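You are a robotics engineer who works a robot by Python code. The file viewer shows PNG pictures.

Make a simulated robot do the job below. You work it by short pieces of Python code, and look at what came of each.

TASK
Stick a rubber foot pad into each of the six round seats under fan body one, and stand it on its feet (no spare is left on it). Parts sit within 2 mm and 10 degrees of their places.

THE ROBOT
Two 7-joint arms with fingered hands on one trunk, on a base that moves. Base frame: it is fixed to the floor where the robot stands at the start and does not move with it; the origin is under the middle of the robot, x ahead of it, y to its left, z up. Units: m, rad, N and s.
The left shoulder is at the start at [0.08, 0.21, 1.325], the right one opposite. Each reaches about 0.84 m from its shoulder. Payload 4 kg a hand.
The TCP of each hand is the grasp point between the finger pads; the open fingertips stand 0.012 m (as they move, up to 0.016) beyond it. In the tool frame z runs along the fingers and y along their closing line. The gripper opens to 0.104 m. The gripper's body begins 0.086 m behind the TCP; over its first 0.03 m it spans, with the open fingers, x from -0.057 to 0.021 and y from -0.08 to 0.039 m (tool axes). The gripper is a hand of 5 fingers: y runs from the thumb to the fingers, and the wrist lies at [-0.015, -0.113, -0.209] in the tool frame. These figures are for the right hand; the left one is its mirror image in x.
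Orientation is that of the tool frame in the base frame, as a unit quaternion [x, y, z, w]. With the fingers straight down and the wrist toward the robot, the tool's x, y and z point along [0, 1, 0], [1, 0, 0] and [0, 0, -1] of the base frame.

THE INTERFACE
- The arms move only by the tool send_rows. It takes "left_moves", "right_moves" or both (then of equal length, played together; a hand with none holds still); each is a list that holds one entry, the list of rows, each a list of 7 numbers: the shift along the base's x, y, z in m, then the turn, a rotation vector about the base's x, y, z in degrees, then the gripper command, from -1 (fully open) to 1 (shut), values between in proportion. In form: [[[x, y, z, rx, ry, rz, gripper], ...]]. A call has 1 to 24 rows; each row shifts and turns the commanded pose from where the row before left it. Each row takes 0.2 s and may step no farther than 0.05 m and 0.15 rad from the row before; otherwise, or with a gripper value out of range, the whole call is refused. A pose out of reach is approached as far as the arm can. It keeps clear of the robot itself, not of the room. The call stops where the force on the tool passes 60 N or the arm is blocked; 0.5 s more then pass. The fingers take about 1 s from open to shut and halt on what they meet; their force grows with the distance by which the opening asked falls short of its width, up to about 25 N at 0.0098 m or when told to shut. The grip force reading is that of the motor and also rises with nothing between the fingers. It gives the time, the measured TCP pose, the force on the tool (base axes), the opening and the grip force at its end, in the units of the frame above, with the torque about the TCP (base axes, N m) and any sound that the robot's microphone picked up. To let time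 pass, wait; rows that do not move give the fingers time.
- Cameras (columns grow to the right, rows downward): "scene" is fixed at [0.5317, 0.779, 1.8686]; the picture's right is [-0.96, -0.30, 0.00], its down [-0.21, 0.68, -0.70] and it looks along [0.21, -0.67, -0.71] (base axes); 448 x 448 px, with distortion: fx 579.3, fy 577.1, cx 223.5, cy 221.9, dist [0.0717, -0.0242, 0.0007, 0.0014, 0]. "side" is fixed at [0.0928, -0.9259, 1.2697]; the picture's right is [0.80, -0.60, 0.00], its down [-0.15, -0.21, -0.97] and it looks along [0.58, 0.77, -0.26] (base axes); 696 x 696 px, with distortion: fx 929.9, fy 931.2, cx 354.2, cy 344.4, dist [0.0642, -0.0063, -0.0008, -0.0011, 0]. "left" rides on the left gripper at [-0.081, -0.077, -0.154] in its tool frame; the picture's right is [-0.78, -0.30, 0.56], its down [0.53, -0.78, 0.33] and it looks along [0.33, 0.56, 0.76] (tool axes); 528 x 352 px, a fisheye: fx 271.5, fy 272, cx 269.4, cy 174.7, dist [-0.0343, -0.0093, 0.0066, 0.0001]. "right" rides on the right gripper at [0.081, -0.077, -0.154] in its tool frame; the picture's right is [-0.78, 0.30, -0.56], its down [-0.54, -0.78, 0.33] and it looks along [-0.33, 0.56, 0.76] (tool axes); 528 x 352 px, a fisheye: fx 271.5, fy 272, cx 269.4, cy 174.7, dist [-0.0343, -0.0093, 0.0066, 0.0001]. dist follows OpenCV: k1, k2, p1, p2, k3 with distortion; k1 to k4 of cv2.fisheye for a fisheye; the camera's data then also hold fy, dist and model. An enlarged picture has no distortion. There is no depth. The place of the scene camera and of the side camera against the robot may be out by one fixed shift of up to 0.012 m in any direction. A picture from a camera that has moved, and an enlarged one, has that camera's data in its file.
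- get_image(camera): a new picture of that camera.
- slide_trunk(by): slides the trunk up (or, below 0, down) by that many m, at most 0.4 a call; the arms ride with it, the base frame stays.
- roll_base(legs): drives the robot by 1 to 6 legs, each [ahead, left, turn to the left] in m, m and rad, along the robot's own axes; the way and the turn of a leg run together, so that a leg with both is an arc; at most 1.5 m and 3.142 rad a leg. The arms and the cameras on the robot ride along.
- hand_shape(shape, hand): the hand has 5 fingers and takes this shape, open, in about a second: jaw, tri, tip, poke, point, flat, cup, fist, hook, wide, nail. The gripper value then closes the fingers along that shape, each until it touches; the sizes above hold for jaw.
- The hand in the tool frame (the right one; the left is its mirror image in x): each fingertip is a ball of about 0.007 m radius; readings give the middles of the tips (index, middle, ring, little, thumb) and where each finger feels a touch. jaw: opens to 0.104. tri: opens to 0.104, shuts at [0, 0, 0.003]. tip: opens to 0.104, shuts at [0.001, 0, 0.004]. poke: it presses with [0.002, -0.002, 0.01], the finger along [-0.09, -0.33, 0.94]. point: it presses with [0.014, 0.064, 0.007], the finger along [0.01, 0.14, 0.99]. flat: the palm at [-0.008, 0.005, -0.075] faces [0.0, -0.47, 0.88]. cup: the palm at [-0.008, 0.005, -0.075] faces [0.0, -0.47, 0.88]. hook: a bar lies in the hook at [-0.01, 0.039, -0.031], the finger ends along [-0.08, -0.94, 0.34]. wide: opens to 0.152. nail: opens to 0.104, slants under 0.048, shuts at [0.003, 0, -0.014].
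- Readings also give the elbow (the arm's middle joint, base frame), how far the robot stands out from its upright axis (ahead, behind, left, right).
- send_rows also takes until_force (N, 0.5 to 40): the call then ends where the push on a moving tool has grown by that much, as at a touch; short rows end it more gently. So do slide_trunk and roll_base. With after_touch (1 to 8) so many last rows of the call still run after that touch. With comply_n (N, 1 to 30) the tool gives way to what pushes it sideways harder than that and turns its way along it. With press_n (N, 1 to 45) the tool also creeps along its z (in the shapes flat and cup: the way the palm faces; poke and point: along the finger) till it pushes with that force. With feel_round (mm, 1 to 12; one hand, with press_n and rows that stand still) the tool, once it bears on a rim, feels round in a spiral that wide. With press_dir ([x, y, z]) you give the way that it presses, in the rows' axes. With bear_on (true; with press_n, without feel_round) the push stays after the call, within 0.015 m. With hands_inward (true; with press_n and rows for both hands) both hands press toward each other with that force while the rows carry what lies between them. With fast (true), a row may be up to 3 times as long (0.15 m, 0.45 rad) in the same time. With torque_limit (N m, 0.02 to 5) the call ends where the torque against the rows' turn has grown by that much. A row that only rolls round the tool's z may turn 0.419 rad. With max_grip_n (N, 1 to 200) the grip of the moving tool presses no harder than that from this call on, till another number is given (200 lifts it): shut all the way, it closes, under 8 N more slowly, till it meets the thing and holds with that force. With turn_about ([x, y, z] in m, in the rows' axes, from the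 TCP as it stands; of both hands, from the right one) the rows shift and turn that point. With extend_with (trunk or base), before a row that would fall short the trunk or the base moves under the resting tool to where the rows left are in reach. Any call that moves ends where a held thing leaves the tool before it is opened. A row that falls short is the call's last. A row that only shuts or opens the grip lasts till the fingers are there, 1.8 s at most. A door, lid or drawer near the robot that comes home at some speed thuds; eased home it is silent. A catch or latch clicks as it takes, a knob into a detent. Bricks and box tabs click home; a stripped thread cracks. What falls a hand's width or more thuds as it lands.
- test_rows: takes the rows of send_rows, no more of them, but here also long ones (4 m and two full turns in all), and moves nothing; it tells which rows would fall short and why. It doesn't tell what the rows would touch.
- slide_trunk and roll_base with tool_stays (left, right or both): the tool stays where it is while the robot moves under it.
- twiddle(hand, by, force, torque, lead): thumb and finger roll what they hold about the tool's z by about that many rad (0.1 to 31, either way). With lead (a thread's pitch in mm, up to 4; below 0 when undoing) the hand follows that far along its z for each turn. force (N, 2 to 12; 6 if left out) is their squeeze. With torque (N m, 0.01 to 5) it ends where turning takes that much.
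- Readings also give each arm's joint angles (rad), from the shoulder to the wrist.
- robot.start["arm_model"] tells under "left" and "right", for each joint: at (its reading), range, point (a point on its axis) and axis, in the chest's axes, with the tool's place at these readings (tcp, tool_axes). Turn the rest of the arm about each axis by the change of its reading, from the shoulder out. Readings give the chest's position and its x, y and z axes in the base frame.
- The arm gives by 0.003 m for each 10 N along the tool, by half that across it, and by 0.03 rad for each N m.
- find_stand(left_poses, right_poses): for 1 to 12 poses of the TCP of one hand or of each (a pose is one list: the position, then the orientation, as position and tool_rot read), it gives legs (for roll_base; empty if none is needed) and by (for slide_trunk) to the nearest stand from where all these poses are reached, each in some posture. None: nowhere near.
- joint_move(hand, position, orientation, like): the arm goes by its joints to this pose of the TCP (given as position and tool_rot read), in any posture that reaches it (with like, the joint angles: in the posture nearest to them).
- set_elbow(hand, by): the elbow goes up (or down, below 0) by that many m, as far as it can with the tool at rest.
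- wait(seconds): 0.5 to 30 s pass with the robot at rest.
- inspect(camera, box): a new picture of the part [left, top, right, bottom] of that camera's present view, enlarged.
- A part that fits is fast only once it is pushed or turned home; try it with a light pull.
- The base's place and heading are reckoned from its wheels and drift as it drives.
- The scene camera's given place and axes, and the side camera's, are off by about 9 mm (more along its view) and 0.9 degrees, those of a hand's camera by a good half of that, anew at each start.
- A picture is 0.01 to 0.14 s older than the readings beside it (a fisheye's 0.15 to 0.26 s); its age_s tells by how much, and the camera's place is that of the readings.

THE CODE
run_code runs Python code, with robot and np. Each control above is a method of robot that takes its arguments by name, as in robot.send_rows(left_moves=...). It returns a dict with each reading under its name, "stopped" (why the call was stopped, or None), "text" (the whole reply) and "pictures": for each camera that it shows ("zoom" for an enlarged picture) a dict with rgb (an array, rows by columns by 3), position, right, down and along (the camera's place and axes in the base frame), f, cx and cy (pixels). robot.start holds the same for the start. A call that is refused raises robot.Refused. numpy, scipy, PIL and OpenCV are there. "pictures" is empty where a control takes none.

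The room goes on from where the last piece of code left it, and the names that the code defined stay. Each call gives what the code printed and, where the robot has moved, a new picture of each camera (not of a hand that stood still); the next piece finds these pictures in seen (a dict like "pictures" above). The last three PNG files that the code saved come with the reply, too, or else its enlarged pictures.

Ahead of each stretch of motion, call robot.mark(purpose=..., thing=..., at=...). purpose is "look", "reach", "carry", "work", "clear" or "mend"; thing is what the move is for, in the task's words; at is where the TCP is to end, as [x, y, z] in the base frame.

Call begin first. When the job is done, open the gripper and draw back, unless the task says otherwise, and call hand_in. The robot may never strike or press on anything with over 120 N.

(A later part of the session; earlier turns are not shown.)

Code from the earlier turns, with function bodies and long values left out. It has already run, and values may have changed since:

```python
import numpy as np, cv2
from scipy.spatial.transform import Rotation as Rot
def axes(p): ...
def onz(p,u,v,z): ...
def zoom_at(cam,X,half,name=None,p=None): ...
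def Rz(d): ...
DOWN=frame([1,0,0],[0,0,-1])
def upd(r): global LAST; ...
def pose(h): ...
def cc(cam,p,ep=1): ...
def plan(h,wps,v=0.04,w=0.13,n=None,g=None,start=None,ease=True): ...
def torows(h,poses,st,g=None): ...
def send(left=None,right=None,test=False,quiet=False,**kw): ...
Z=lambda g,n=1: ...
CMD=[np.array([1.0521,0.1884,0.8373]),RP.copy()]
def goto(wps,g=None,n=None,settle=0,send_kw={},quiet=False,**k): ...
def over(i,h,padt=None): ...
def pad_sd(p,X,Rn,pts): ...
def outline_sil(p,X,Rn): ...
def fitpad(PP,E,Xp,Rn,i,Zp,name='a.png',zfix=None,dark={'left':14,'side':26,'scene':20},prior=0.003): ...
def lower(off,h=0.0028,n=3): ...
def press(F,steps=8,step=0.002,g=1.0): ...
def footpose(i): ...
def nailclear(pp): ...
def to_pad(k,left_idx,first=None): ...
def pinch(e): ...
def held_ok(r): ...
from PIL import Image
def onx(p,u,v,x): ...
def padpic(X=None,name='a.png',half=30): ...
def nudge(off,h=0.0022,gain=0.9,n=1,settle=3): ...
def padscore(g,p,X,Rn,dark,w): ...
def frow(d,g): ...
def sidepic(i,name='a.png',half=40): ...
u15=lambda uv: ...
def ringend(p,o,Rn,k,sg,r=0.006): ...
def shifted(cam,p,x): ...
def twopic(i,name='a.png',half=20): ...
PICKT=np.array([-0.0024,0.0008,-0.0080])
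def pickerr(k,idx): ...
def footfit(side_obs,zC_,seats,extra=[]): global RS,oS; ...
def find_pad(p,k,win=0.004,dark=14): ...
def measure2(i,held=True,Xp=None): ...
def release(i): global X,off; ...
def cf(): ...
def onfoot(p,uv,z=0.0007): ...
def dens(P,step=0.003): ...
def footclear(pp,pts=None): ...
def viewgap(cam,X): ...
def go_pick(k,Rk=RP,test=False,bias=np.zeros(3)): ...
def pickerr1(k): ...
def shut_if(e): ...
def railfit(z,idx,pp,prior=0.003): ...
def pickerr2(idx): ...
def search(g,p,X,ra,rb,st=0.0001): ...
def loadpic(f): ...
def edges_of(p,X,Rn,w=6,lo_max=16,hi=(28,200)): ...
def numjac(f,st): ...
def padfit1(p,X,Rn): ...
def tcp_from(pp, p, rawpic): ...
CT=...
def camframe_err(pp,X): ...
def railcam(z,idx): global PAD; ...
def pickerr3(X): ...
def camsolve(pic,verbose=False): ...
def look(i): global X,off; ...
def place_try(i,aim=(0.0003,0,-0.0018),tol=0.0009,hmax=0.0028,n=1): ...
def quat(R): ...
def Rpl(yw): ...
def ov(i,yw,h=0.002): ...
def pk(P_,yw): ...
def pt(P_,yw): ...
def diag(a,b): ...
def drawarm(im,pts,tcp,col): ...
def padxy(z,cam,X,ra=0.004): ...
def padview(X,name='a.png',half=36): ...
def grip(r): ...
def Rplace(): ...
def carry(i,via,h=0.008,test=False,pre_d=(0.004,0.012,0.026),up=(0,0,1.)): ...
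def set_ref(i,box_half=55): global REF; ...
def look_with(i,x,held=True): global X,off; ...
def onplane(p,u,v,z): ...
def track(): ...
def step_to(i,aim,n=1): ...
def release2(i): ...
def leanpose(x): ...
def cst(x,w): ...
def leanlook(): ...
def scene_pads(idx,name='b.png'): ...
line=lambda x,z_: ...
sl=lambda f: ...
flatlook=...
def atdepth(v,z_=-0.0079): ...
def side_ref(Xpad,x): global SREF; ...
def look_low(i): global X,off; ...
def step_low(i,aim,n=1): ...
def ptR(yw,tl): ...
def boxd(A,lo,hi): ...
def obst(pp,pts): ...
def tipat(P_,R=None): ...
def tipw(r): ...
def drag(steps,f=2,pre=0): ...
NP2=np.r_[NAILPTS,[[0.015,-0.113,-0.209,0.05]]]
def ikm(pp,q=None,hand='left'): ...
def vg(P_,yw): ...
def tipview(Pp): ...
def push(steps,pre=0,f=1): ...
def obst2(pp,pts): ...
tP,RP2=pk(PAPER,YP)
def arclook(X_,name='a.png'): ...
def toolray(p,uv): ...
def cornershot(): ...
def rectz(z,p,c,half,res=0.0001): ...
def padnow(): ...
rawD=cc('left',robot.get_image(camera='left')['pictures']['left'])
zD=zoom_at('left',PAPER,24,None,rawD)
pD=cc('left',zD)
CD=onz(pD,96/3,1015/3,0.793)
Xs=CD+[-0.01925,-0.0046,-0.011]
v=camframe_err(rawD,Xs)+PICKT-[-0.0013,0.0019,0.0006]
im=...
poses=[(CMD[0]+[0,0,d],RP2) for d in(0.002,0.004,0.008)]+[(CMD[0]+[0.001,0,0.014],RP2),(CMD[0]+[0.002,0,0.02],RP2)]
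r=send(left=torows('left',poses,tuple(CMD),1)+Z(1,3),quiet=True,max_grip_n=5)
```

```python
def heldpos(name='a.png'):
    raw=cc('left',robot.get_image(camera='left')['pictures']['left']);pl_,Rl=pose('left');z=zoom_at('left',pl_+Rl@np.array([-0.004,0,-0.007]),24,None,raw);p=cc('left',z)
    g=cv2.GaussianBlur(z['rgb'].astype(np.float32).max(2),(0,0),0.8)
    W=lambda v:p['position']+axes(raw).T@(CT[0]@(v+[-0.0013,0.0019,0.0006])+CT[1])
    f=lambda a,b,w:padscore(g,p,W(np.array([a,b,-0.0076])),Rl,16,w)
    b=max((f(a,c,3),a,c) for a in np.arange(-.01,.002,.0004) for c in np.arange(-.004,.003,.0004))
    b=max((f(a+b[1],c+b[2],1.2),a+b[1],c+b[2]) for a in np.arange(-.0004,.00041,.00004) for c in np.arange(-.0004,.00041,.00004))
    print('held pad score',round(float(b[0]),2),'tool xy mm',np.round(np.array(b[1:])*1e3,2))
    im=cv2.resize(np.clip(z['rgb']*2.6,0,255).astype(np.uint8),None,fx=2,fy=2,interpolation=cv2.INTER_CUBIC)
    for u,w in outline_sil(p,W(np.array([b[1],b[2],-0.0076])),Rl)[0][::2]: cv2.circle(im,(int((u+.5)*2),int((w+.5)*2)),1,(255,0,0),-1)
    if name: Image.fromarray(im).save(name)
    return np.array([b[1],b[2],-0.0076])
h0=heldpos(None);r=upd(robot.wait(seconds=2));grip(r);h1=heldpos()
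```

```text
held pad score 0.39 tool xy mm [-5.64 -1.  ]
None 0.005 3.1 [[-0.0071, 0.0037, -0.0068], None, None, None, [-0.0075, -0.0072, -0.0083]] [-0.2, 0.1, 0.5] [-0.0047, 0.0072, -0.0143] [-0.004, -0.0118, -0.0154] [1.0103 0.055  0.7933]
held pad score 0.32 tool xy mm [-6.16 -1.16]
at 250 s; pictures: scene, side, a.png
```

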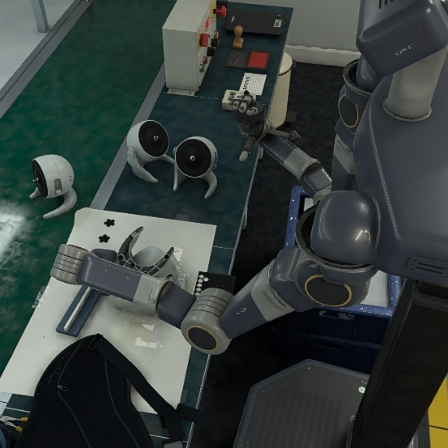

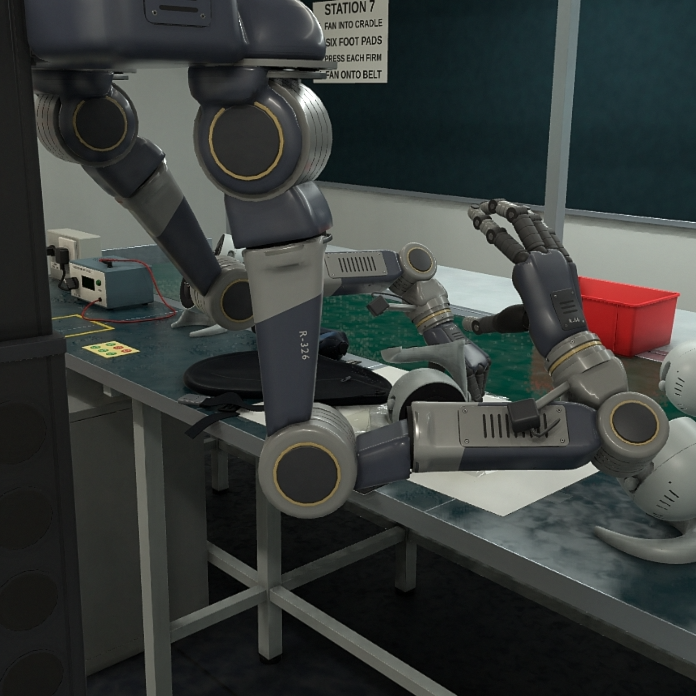

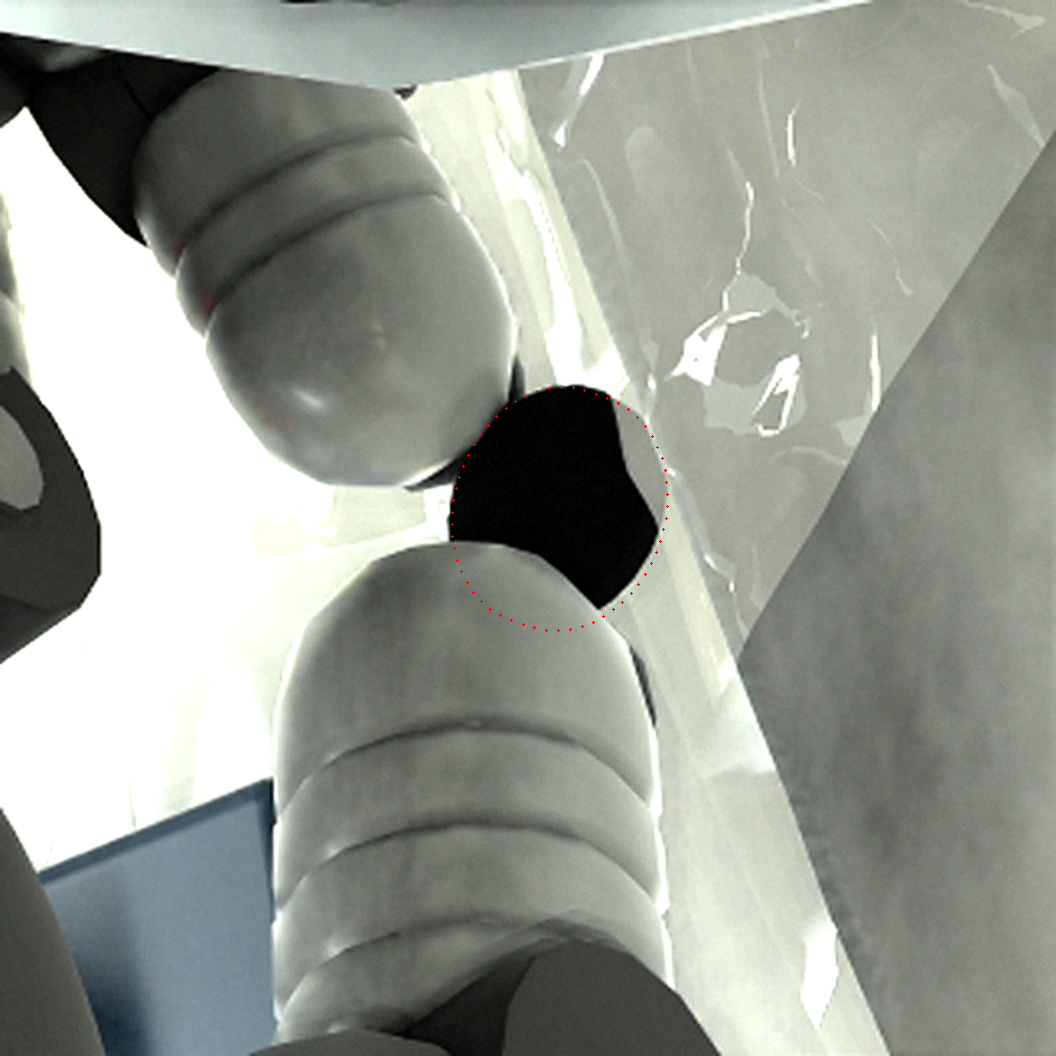

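```python
PH=np.array([-0.0063,-0.0012,-0.0076]);R3=Rz(-66)@DOWN;NEW=np.array([0.989,0.139,0.782])
m3=Rz(-79)@DOWN
wps=[(np.array([1.0065,0.105,0.794]),m3),(NEW-R3@PH+[0.002,-0.003,0.012],R3),(NEW-R3@PH+[0,0,0.002],R3)]
poses,_=plan('left',wps,start=tuple(CMD),v=0.022,w=0.09)
for q in poses: print(np.round(q[0],3),{k:int(v*1e3) for k,v in obst2(q,NP2).items()})
print({k:int(v*1e3) for k,v in obst2((NEW-R3@np.array([0.001,0,-0.008]),R3),NP2).items()})
if min(min(obst2(q,NP2).values()) for q in poses)>0.004:
    robot.mark(purpose='mend',thing='rubber foot pad',at=[float(a) for a in poses[-1][0]])
    r=send(left=torows('left',poses,tuple(CMD),1)+Z(1,2),quiet=True,max_grip_n=5);CMD[0],CMD[1]=poses[-1];grip(r);heldpos()
```

```text
[1.011 0.065 0.794] {'foot': 27, 'head': 32, 'cradle': 10, 'base': 14, 'rail': 21, 'bag': 75}
[1.009 0.084 0.794] {'foot': 37, 'head': 32, 'cradle': 13, 'base': 15, 'rail': 21, 'bag': 57}
[1.007 0.104 0.794] {'foot': 50, 'head': 35, 'cradle': 15, 'base': 17, 'rail': 22, 'bag': 39}
[1.004 0.118 0.793] {'foot': 58, 'head': 42, 'cradle': 16, 'base': 17, 'rail': 21, 'bag': 27}
[1.    0.13  0.791] {'foot': 66, 'head': 49, 'cradle': 18, 'base': 15, 'rail': 19, 'bag': 17}
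[0.997 0.138 0.785] {'foot': 71, 'head': 55, 'cradle': 20, 'base': 13, 'rail': 15, 'bag': 8}
[0.995 0.14  0.776] {'foot': 72, 'head': 56, 'cradle': 19, 'base': 11, 'rail': 9, 'bag': 1}
{'foot': 68, 'head': 49, 'cradle': 11, 'base': 14, 'rail': 13, 'bag': 2}
at 250 s; pictures: none, as the robot has not moved
```

```python
NEW=np.array([0.992,0.129,0.782])
wps=[(np.array([1.0065,0.1,0.794]),m3),(NEW-R3@PH+[0.002,-0.003,0.012],R3),(NEW-R3@PH+[0,0,0.0015],R3)]
poses,_=plan('left',wps,start=tuple(CMD),v=0.022,w=0.09)
cl=[min(obst2(q,NP2).values()) for q in poses];print(np.round(np.array(cl)*1e3))
print({k:int(v*1e3) for k,v in obst2((NEW-R3@np.array([0.001,0,-0.008]),R3),NP2).items()})
if min(cl)>0.004:
    robot.mark(purpose='mend',thing='rubber foot pad',at=[float(a) for a in poses[-1][0]])
    r=send(left=torows('left',poses,tuple(CMD),1)+Z(1,2),quiet=True,max_grip_n=5);CMD[0],CMD[1]=poses[-1];grip(r);h1=heldpos()
```

```text
[11. 13. 15. 16. 14. 11.  7.]
{'foot': 60, 'head': 46, 'cradle': 10, 'base': 12, 'rail': 10, 'bag': 12}
None 0.0041 3.0 [[-0.0048, 0.0035, -0.0076], None, None, None, [-0.006, -0.0074, -0.0084]] [0.4, 0.0, -0.6] [-0.0047, 0.0072, -0.0143] [-0.0023, -0.0124, -0.0151] [0.996  0.1321 0.7763]
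held pad score 0.65 tool xy mm [-5.88 -1.32]
at 252 s; pictures: scene, left, side, a.png
```

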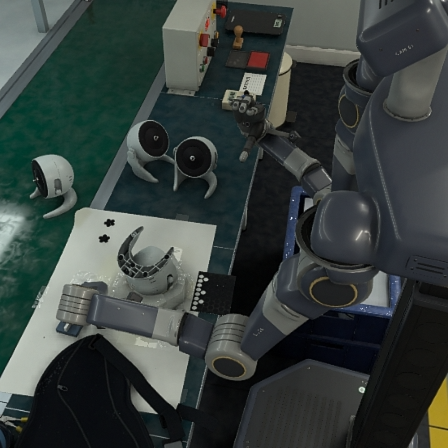

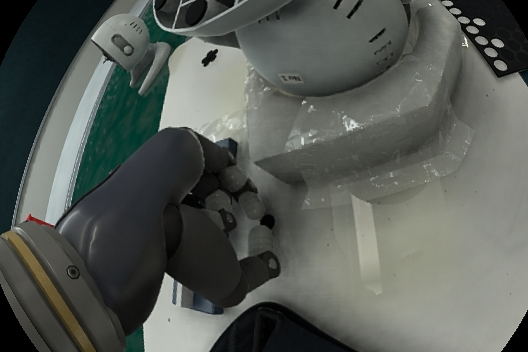

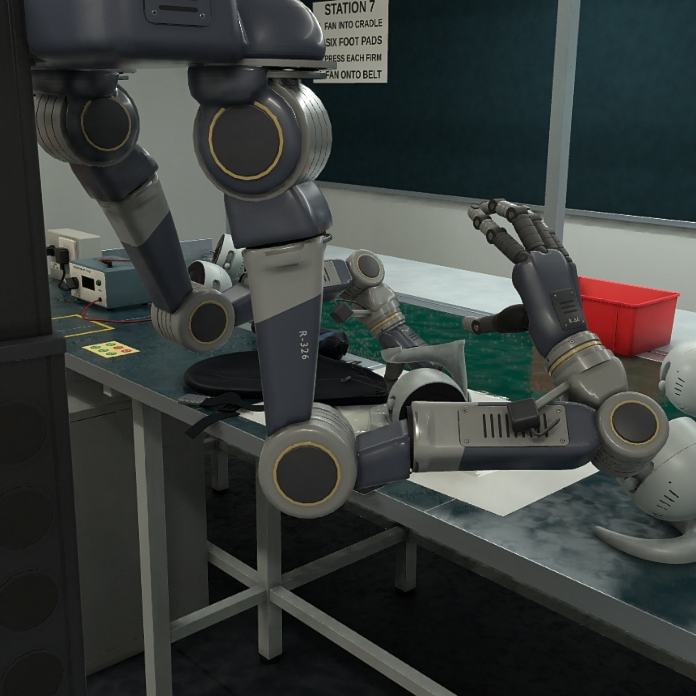

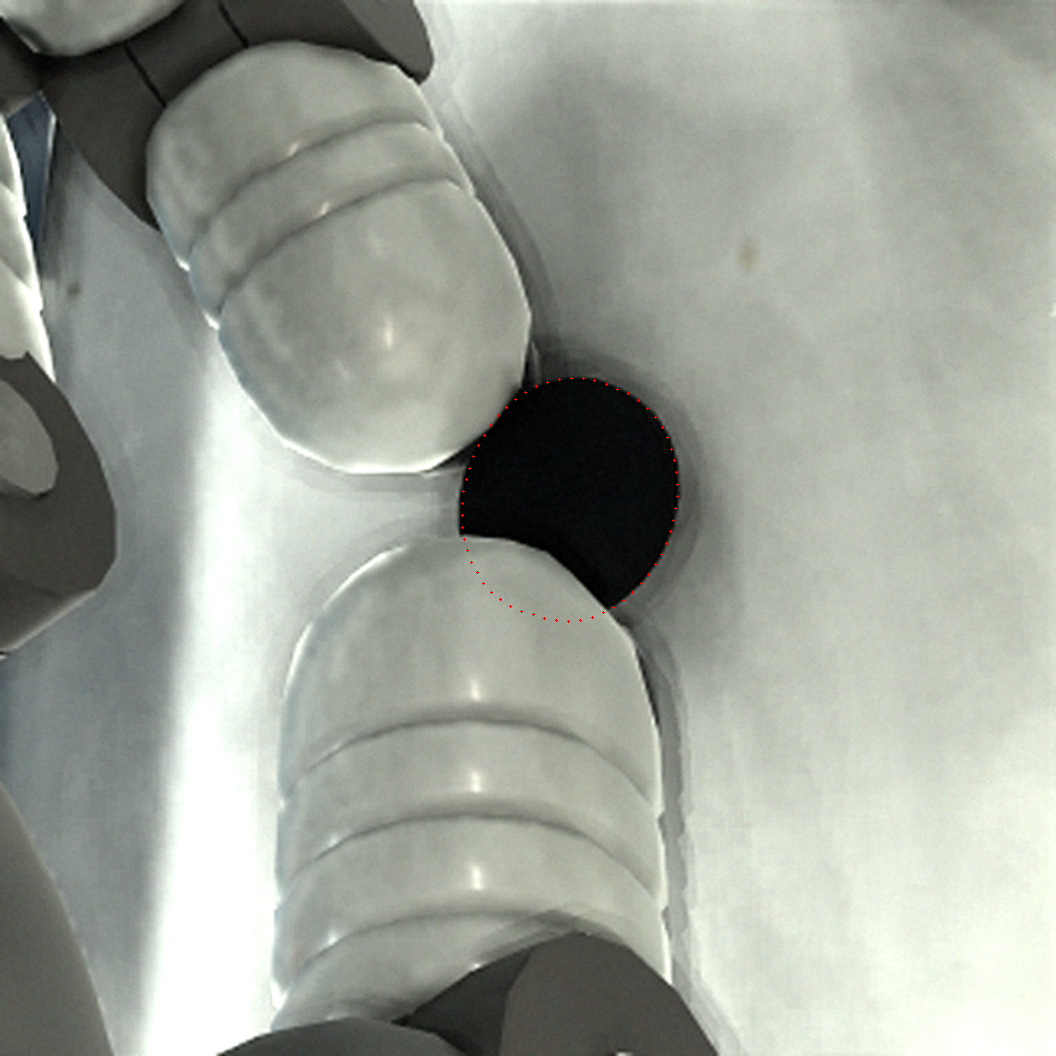

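```python
r=send(left=Z(0.76,3),quiet=True)
PK=np.array([0.0006,0.0005,-0.0079])
d=R3@(np.array([h1[0],h1[1],0])-[PK[0],PK[1],0])
r=goto([(CMD[0]+[d[0],d[1],0],R3)],g=0.76,n=2,settle=1,quiet=True)
r=send(left=Z(0.76,6),press_n=3,quiet=True);print(r['left_mean force'],r.get('left_touch'),r['left_fingertips'],pose('left')[0])
v=flatlook(NEW);print(np.round(atdepth(v)*1e3,1))
```

```text
[0.17, -0.23, 2.54] [[-0.0061, 0.016, -0.0077], None, None, None, [-0.0029, -0.0147, -0.007]] [[-0.0037, 0.0131, -0.014], [0.0082, -0.0045, -0.0476], [0.0255, -0.0071, -0.0561], [0.0372, -0.008, -0.0618], [-0.0032, -0.0139, -0.0148]] [0.9898 0.1298 0.7739]
score 0.64 [0.9896 0.1302 0.782 ] pad in tool [-0.3 -1.  -8.2]
[-0.1 -0.8 -7.9]
at 256 s; pictures: scene, left, side, a.png
```

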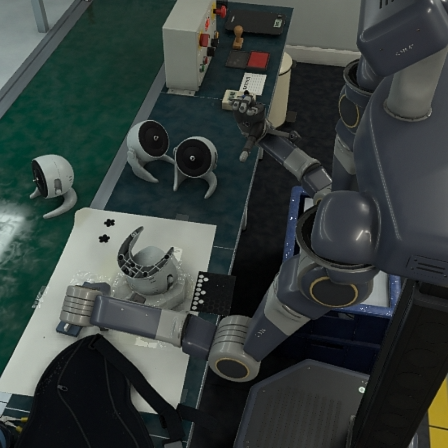

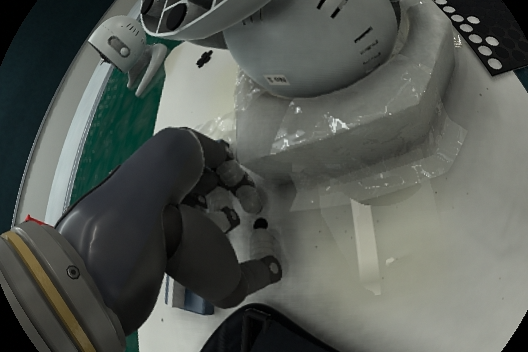

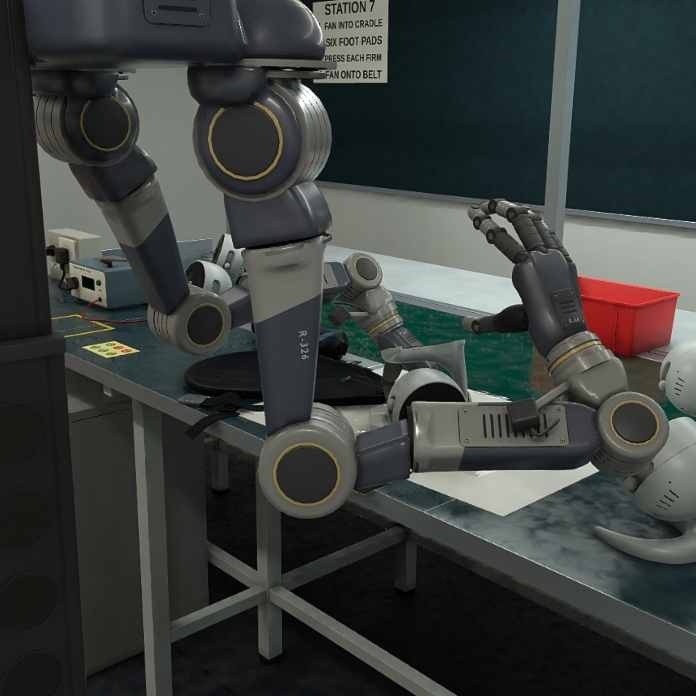

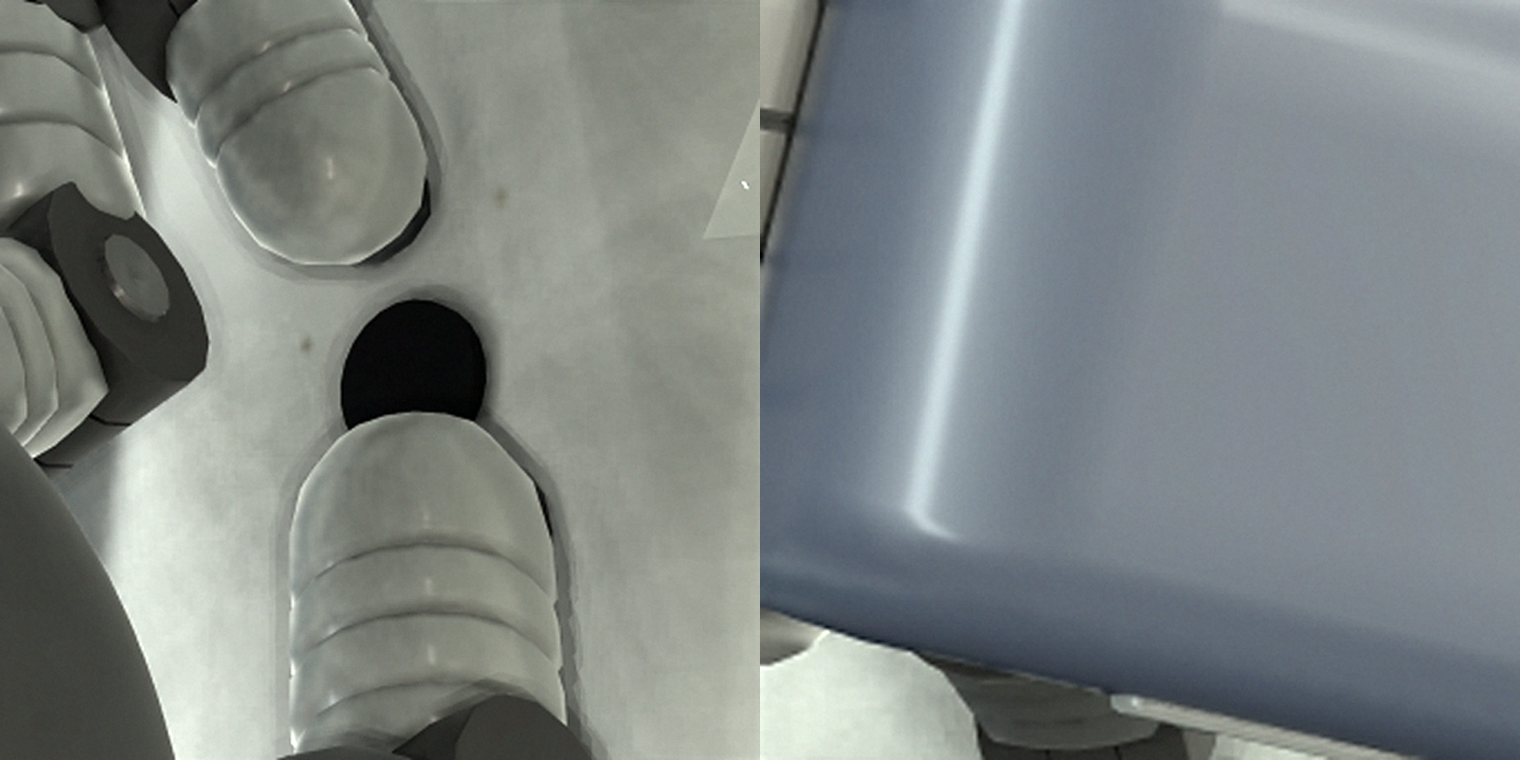

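```python
r=send(left=Z(1.0,7),max_grip_n=5,press_n=3,quiet=True);grip(r);h1=heldpos(None)
CMD[0],CMD[1]=pose('left')[0],R3
if h1[0]>-0.004:
    robot.mark(purpose='carry',thing='rubber foot pad',at=[float(a) for a in over(5,0.002)[0]])
    poses=[(CMD[0]+[0,0,d],R3) for d in(0.002,0.004,0.008)]
    r=send(left=torows('left',poses,tuple(CMD),1)+Z(1,3),quiet=True,max_grip_n=5);CMD[0],CMD[1]=poses[-1];grip(r)
h1=heldpos()
```

```text
None 0.0046 4.6 [[-0.0068, 0.0071, -0.0068], None, None, None, [-0.0089, -0.0071, -0.0081]] [1.0, -0.4, 1.8] [-0.0035, 0.0074, -0.0139] [-0.0032, -0.011, -0.0159] [0.9903 0.1316 0.7747]
held pad score 0.79 tool xy mm [-8.48 -1.28]
held pad score 0.79 tool xy mm [-8.52 -1.28]
at 258 s; pictures: scene, left, side, a.png
```

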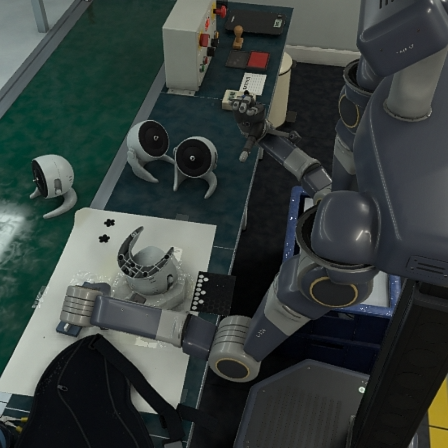

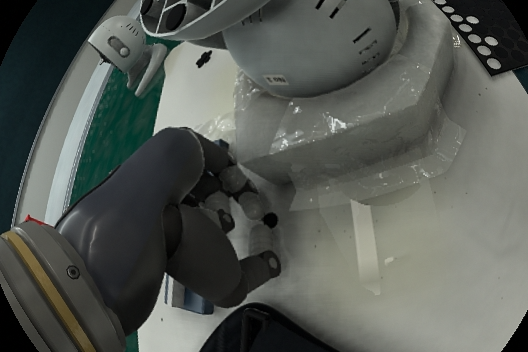

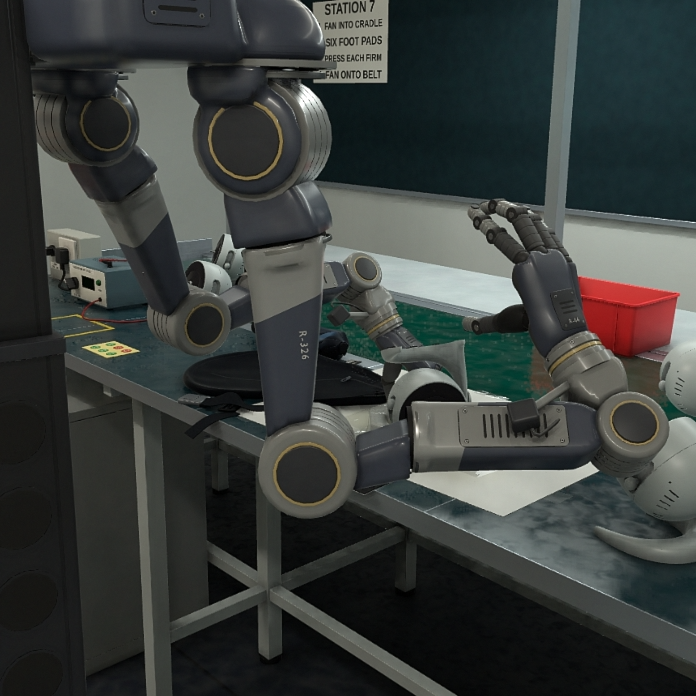

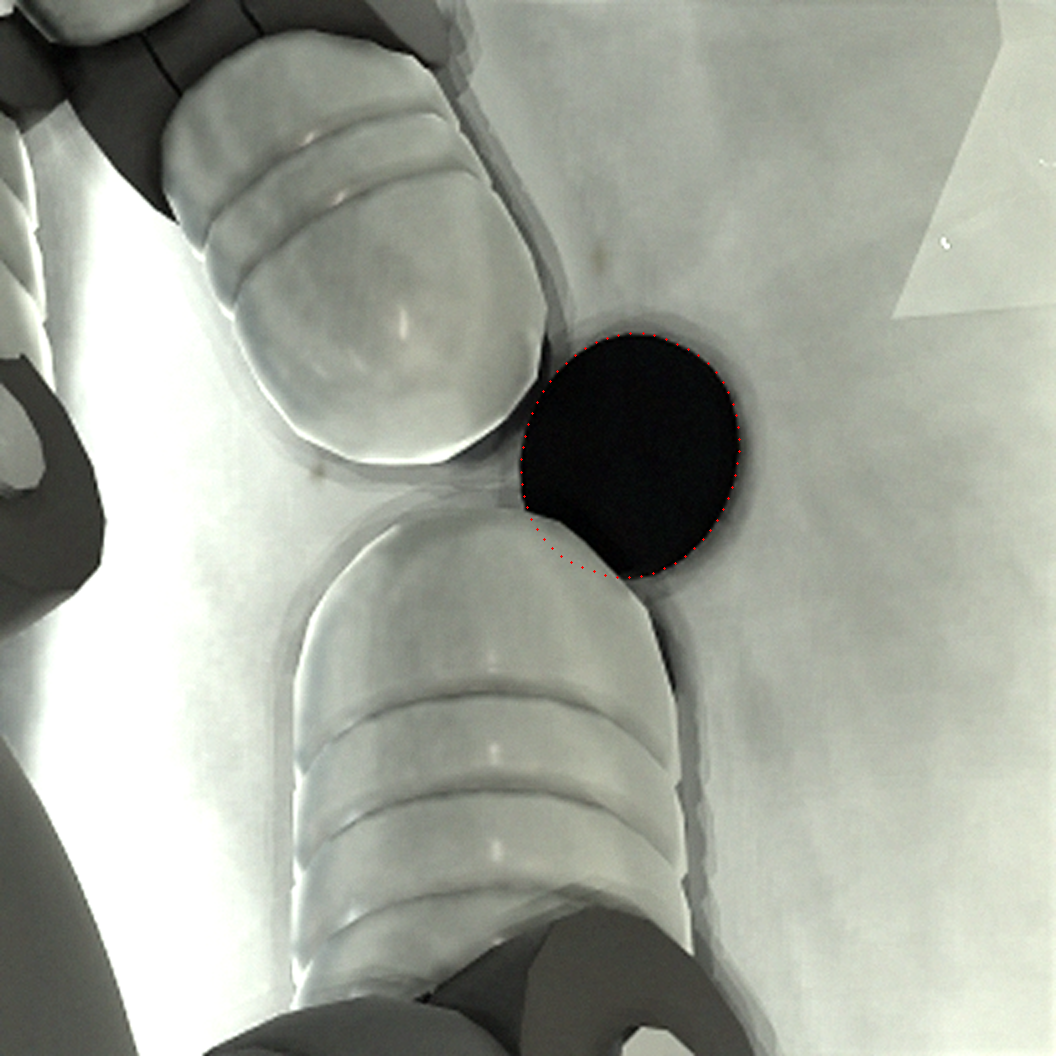

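```python
robot.mark(purpose='mend',thing='rubber foot pad',at=[float(a) for a in CMD[0]+R3@np.array([-0.009,-0.0016,0])])
r=goto([(CMD[0]+[0,0,0.0015],R3)],g=0.76,n=1,settle=2,quiet=True)
v=flatlook(NEW+R3@np.array([-0.008,0,0]));PK=np.array([0.0008,0.0003,-0.0079])
d=R3@(np.array([h1[0],h1[1],0])-[PK[0],PK[1],0]);print(d,{k:int(v*1e3) for k,v in obst2((CMD[0]+d,R3),NP2).items()})
```

```text
score 1.0 [0.9799 0.1286 0.782 ] pad in tool [-9.4 -2.8 -8. ]
[-0.0092 -0.0023  0.    ] {'foot': 57, 'head': 38, 'cradle': 3, 'base': 16, 'rail': 20, 'bag': 12}
at 259 s; pictures: scene, left, side, a.png
```

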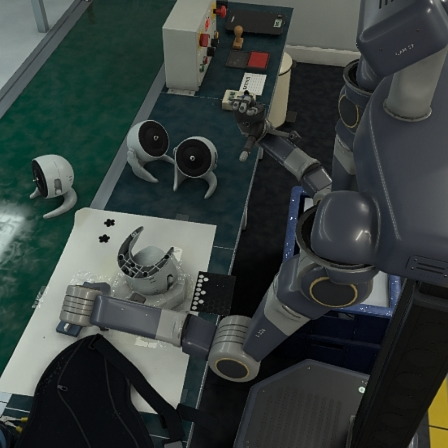

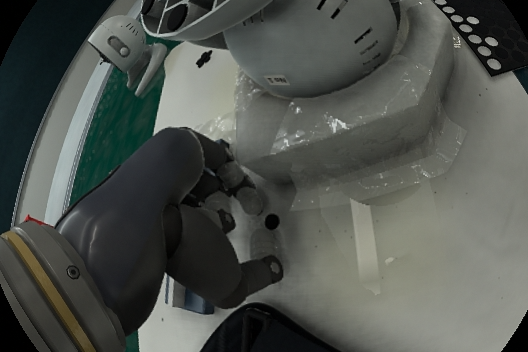

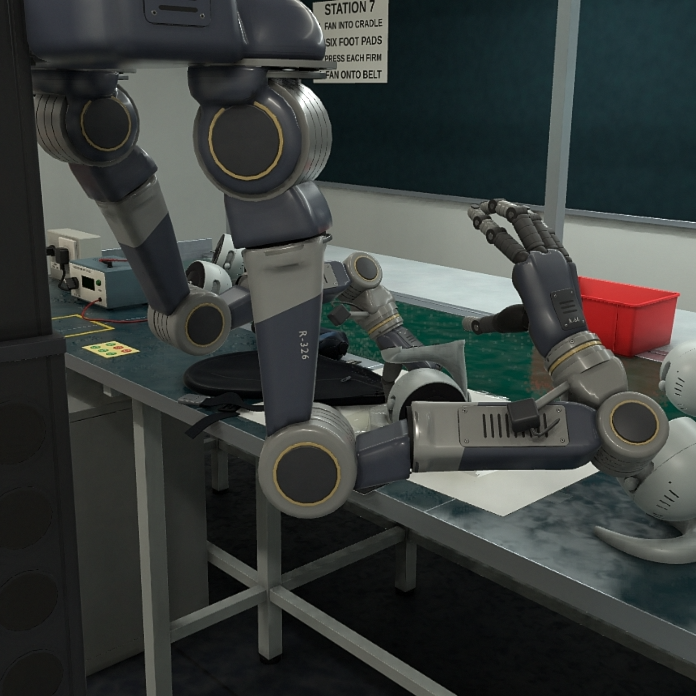

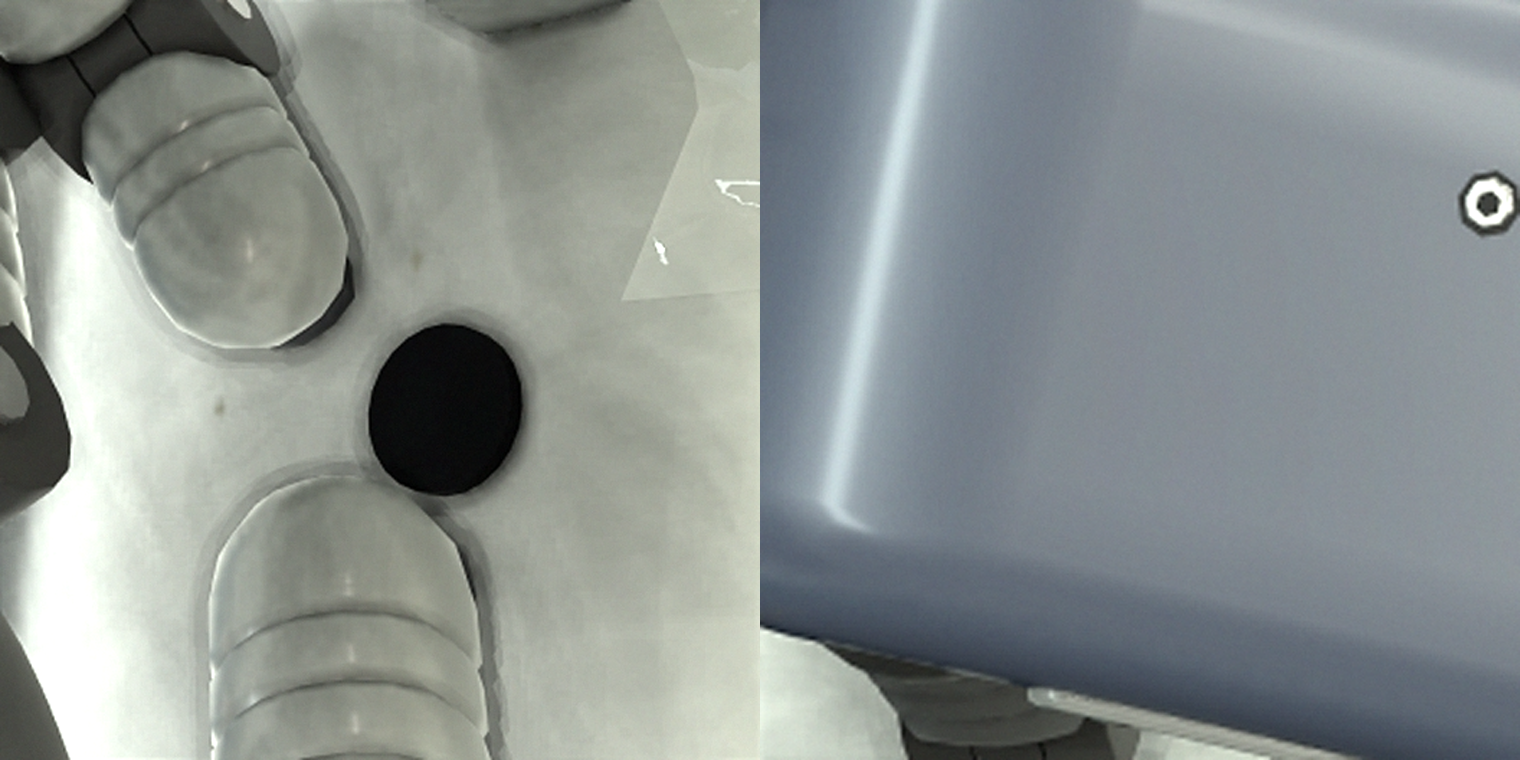

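```python
va=atdepth(v,-0.0068);Pw=CMD[0]+R3@va;R4=Rz(-46)@DOWN
t4=Pw-R4@np.array([0.0008,0.0003,-0.0068]);print(Pw,t4,{k:int(v*1e3) for k,v in obst2((t4,R4),NP2).items()})
r=goto([(t4,R4)],g=0.76,n=4,settle=3,quiet=True);print(r['left_mean force'])
NEW=np.array([0.98,0.1286,0.782]);v=flatlook(NEW);print(np.round(atdepth(v,-0.0068)*1e3,1),pose('left')[0])
```

```text
[0.9813 0.13   0.783 ] [0.9806 0.1297 0.7762] {'foot': 44, 'head': 55, 'cradle': 9, 'base': 16, 'rail': 25, 'bag': 20}
[-0.27, -0.13, 0.19]
score 0.67 [0.9798 0.1288 0.782 ] pad in tool [-0.4  0.2 -7.7]
[ 0.1  0.7 -6.8] [0.9795 0.131  0.775 ]
at 261 s; pictures: scene, left, side, a.png
```

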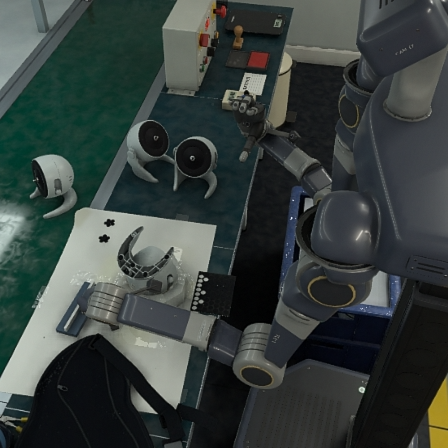

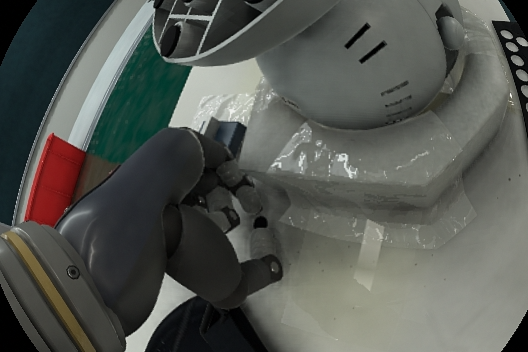

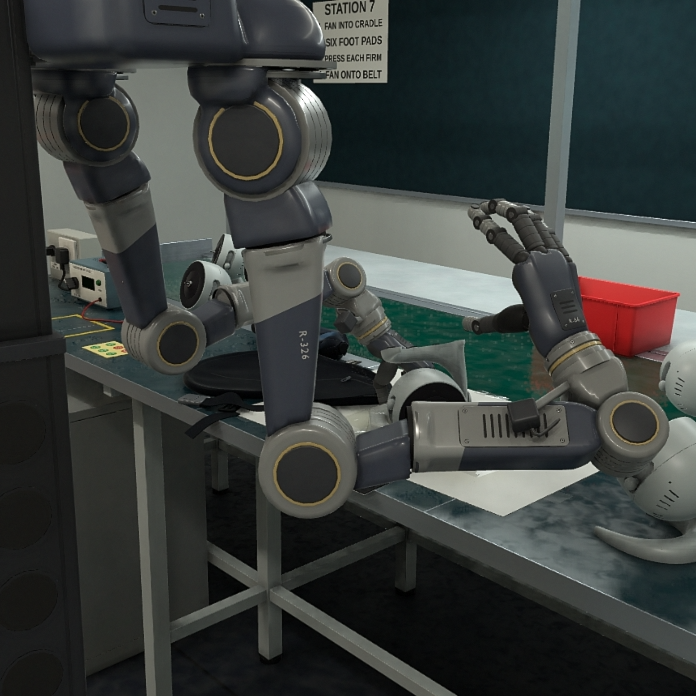

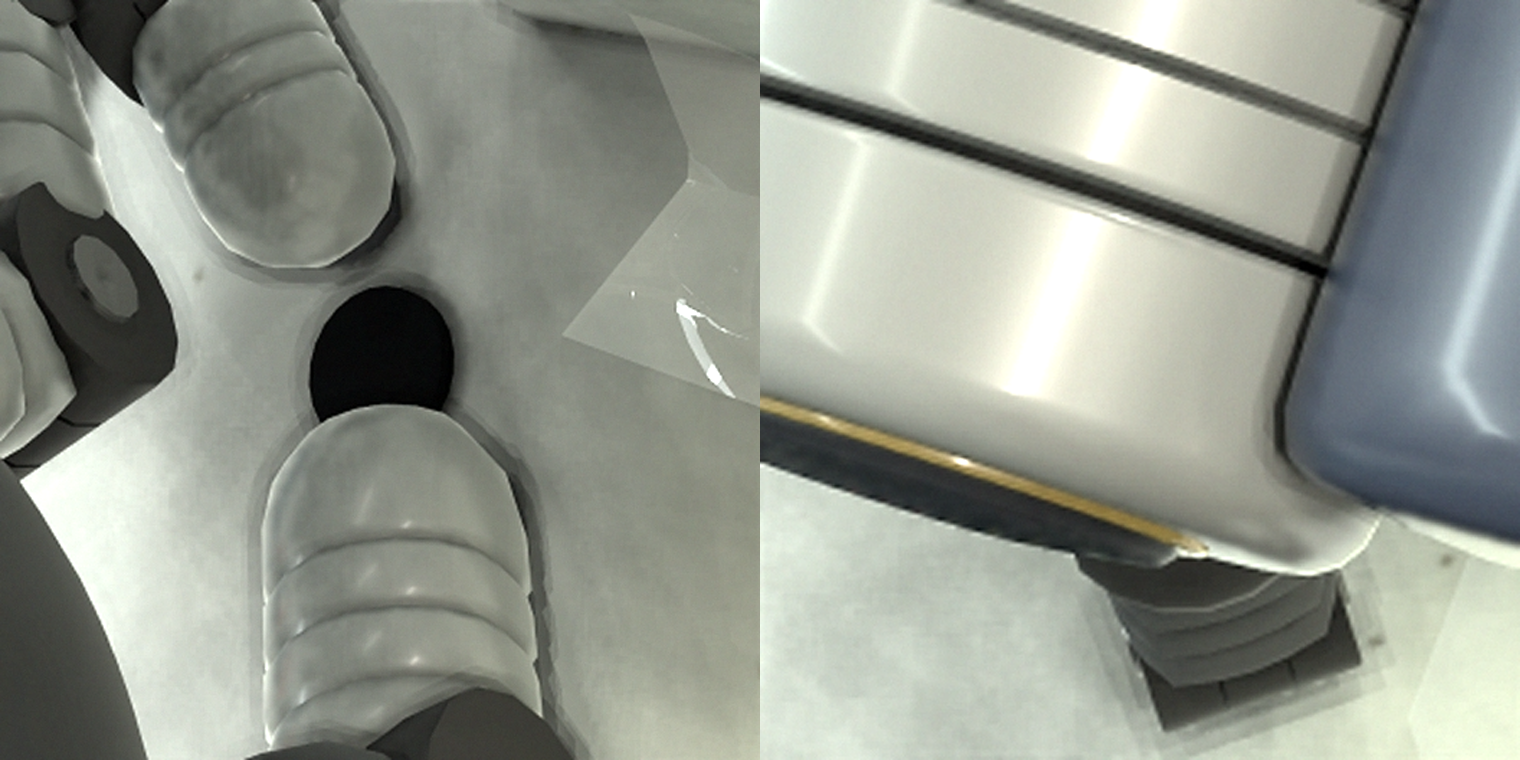

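```python
d=R4@np.array([-0.0008,0,0])
r=send(left=[[float(d[0]),float(d[1]),0,0,0,0,0.76]]+Z(0.76,4),press_n=3,quiet=True);print(r['left_mean force'],r.get('left_touch'),r['left_fingertips'][0],r['left_fingertips'][4])
v=flatlook(NEW);print(np.round(atdepth(v)*1e3,1))
r=send(left=Z(0.91,4),max_grip_n=5,press_n=3,quiet=True);grip(r);h1=heldpos()
```

```text
[0.33, 0.85, 2.84] [[-0.006, 0.0168, -0.0072], None, None, None, None] [-0.0032, 0.0132, -0.0142] [-0.0033, -0.014, -0.0145]
score 0.62 [0.9799 0.1284 0.782 ] pad in tool [ 0.1 -0.5 -8.7]
[ 0.5 -0.  -7.9]
None 0.0095 5.0 [[-0.0019, 0.0087, -0.0086], None, None, None, [0.0014, -0.0054, -0.0088]] [0.5, -1.2, 2.3] [-0.0043, 0.0113, -0.0151] [-0.0031, -0.0115, -0.0167] [0.9803 0.1286 0.7724]
held pad score 0.26 tool xy mm [1.4  0.88]
at 264 s; pictures: scene, left, side, a.png
```

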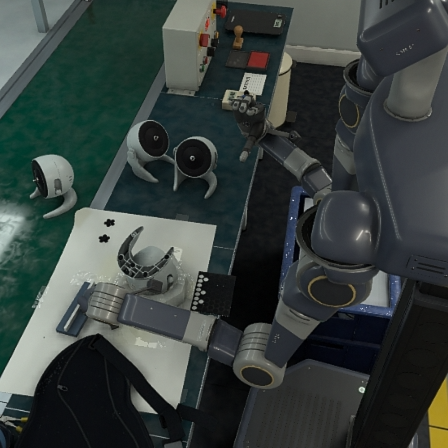

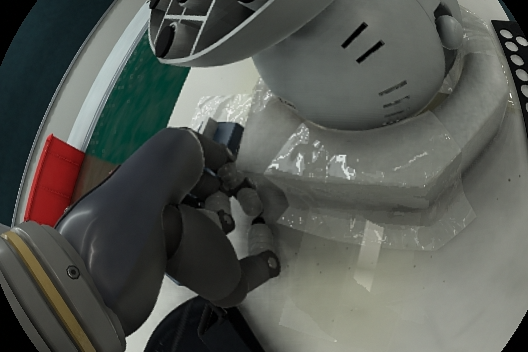

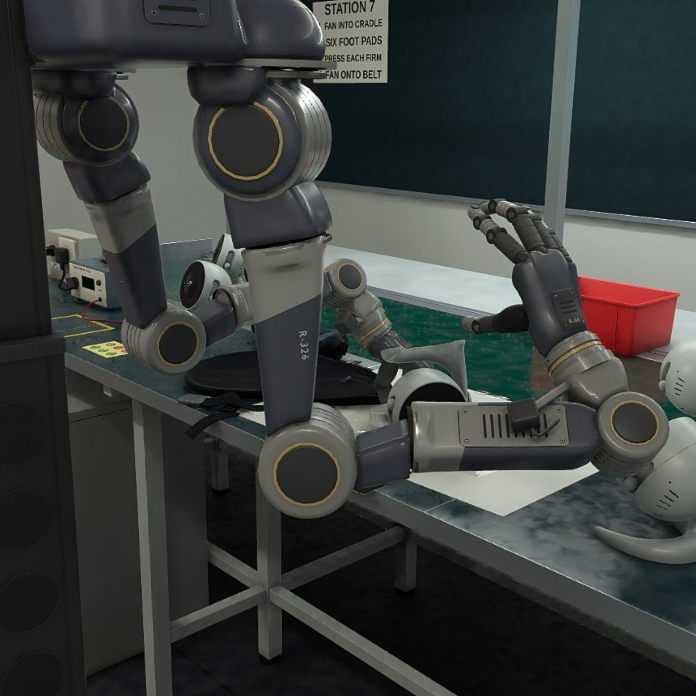

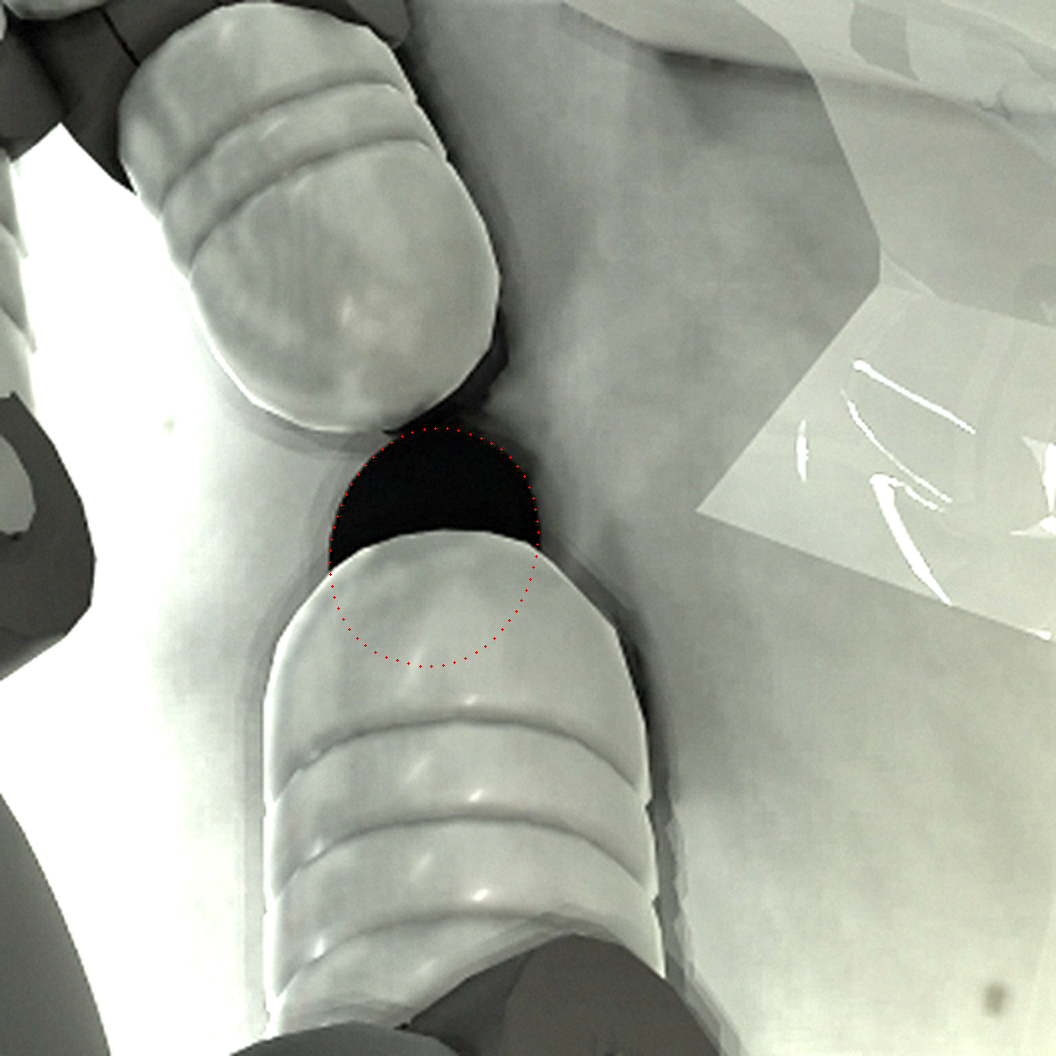

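```python
r=send(left=Z(1.0,3),max_grip_n=5,press_n=3,quiet=True);grip(r);h1=heldpos(None)
CMD[0],CMD[1]=pose('left')[0],R4
if -0.004<h1[0]:
    robot.mark(purpose='carry',thing='rubber foot pad',at=[float(a) for a in over(5,0.002)[0]])
    poses=[(CMD[0]+[0,0,d],R4) for d in(0.002,0.004,0.008)]
    r=send(left=torows('left',poses,tuple(CMD),1)+Z(1,3),quiet=True,max_grip_n=5);CMD[0],CMD[1]=poses[-1];grip(r)
h1=heldpos()
```

```text
None 0.0095 4.6 [[-0.0033, 0.0104, -0.008], None, None, None, [0.0005, -0.0047, -0.0089]] [1.3, -1.6, 4.0] [-0.0043, 0.0113, -0.0151] [-0.0031, -0.0115, -0.0167] [0.9803 0.1286 0.7724]
held pad score 0.35 tool xy mm [1.44 0.8 ]
None 0.009 4.9 [[0.0004, 0.0053, -0.0086], None, None, None, [0.0006, -0.0053, -0.0093]] [0.8, 0.6, -0.1] [-0.0043, 0.0113, -0.0151] [-0.0031, -0.0115, -0.0167] [0.9794 0.1286 0.7797]
held pad score 0.36 tool xy mm [1.24 0.48]
at 266 s; pictures: scene, left, side, a.png
```

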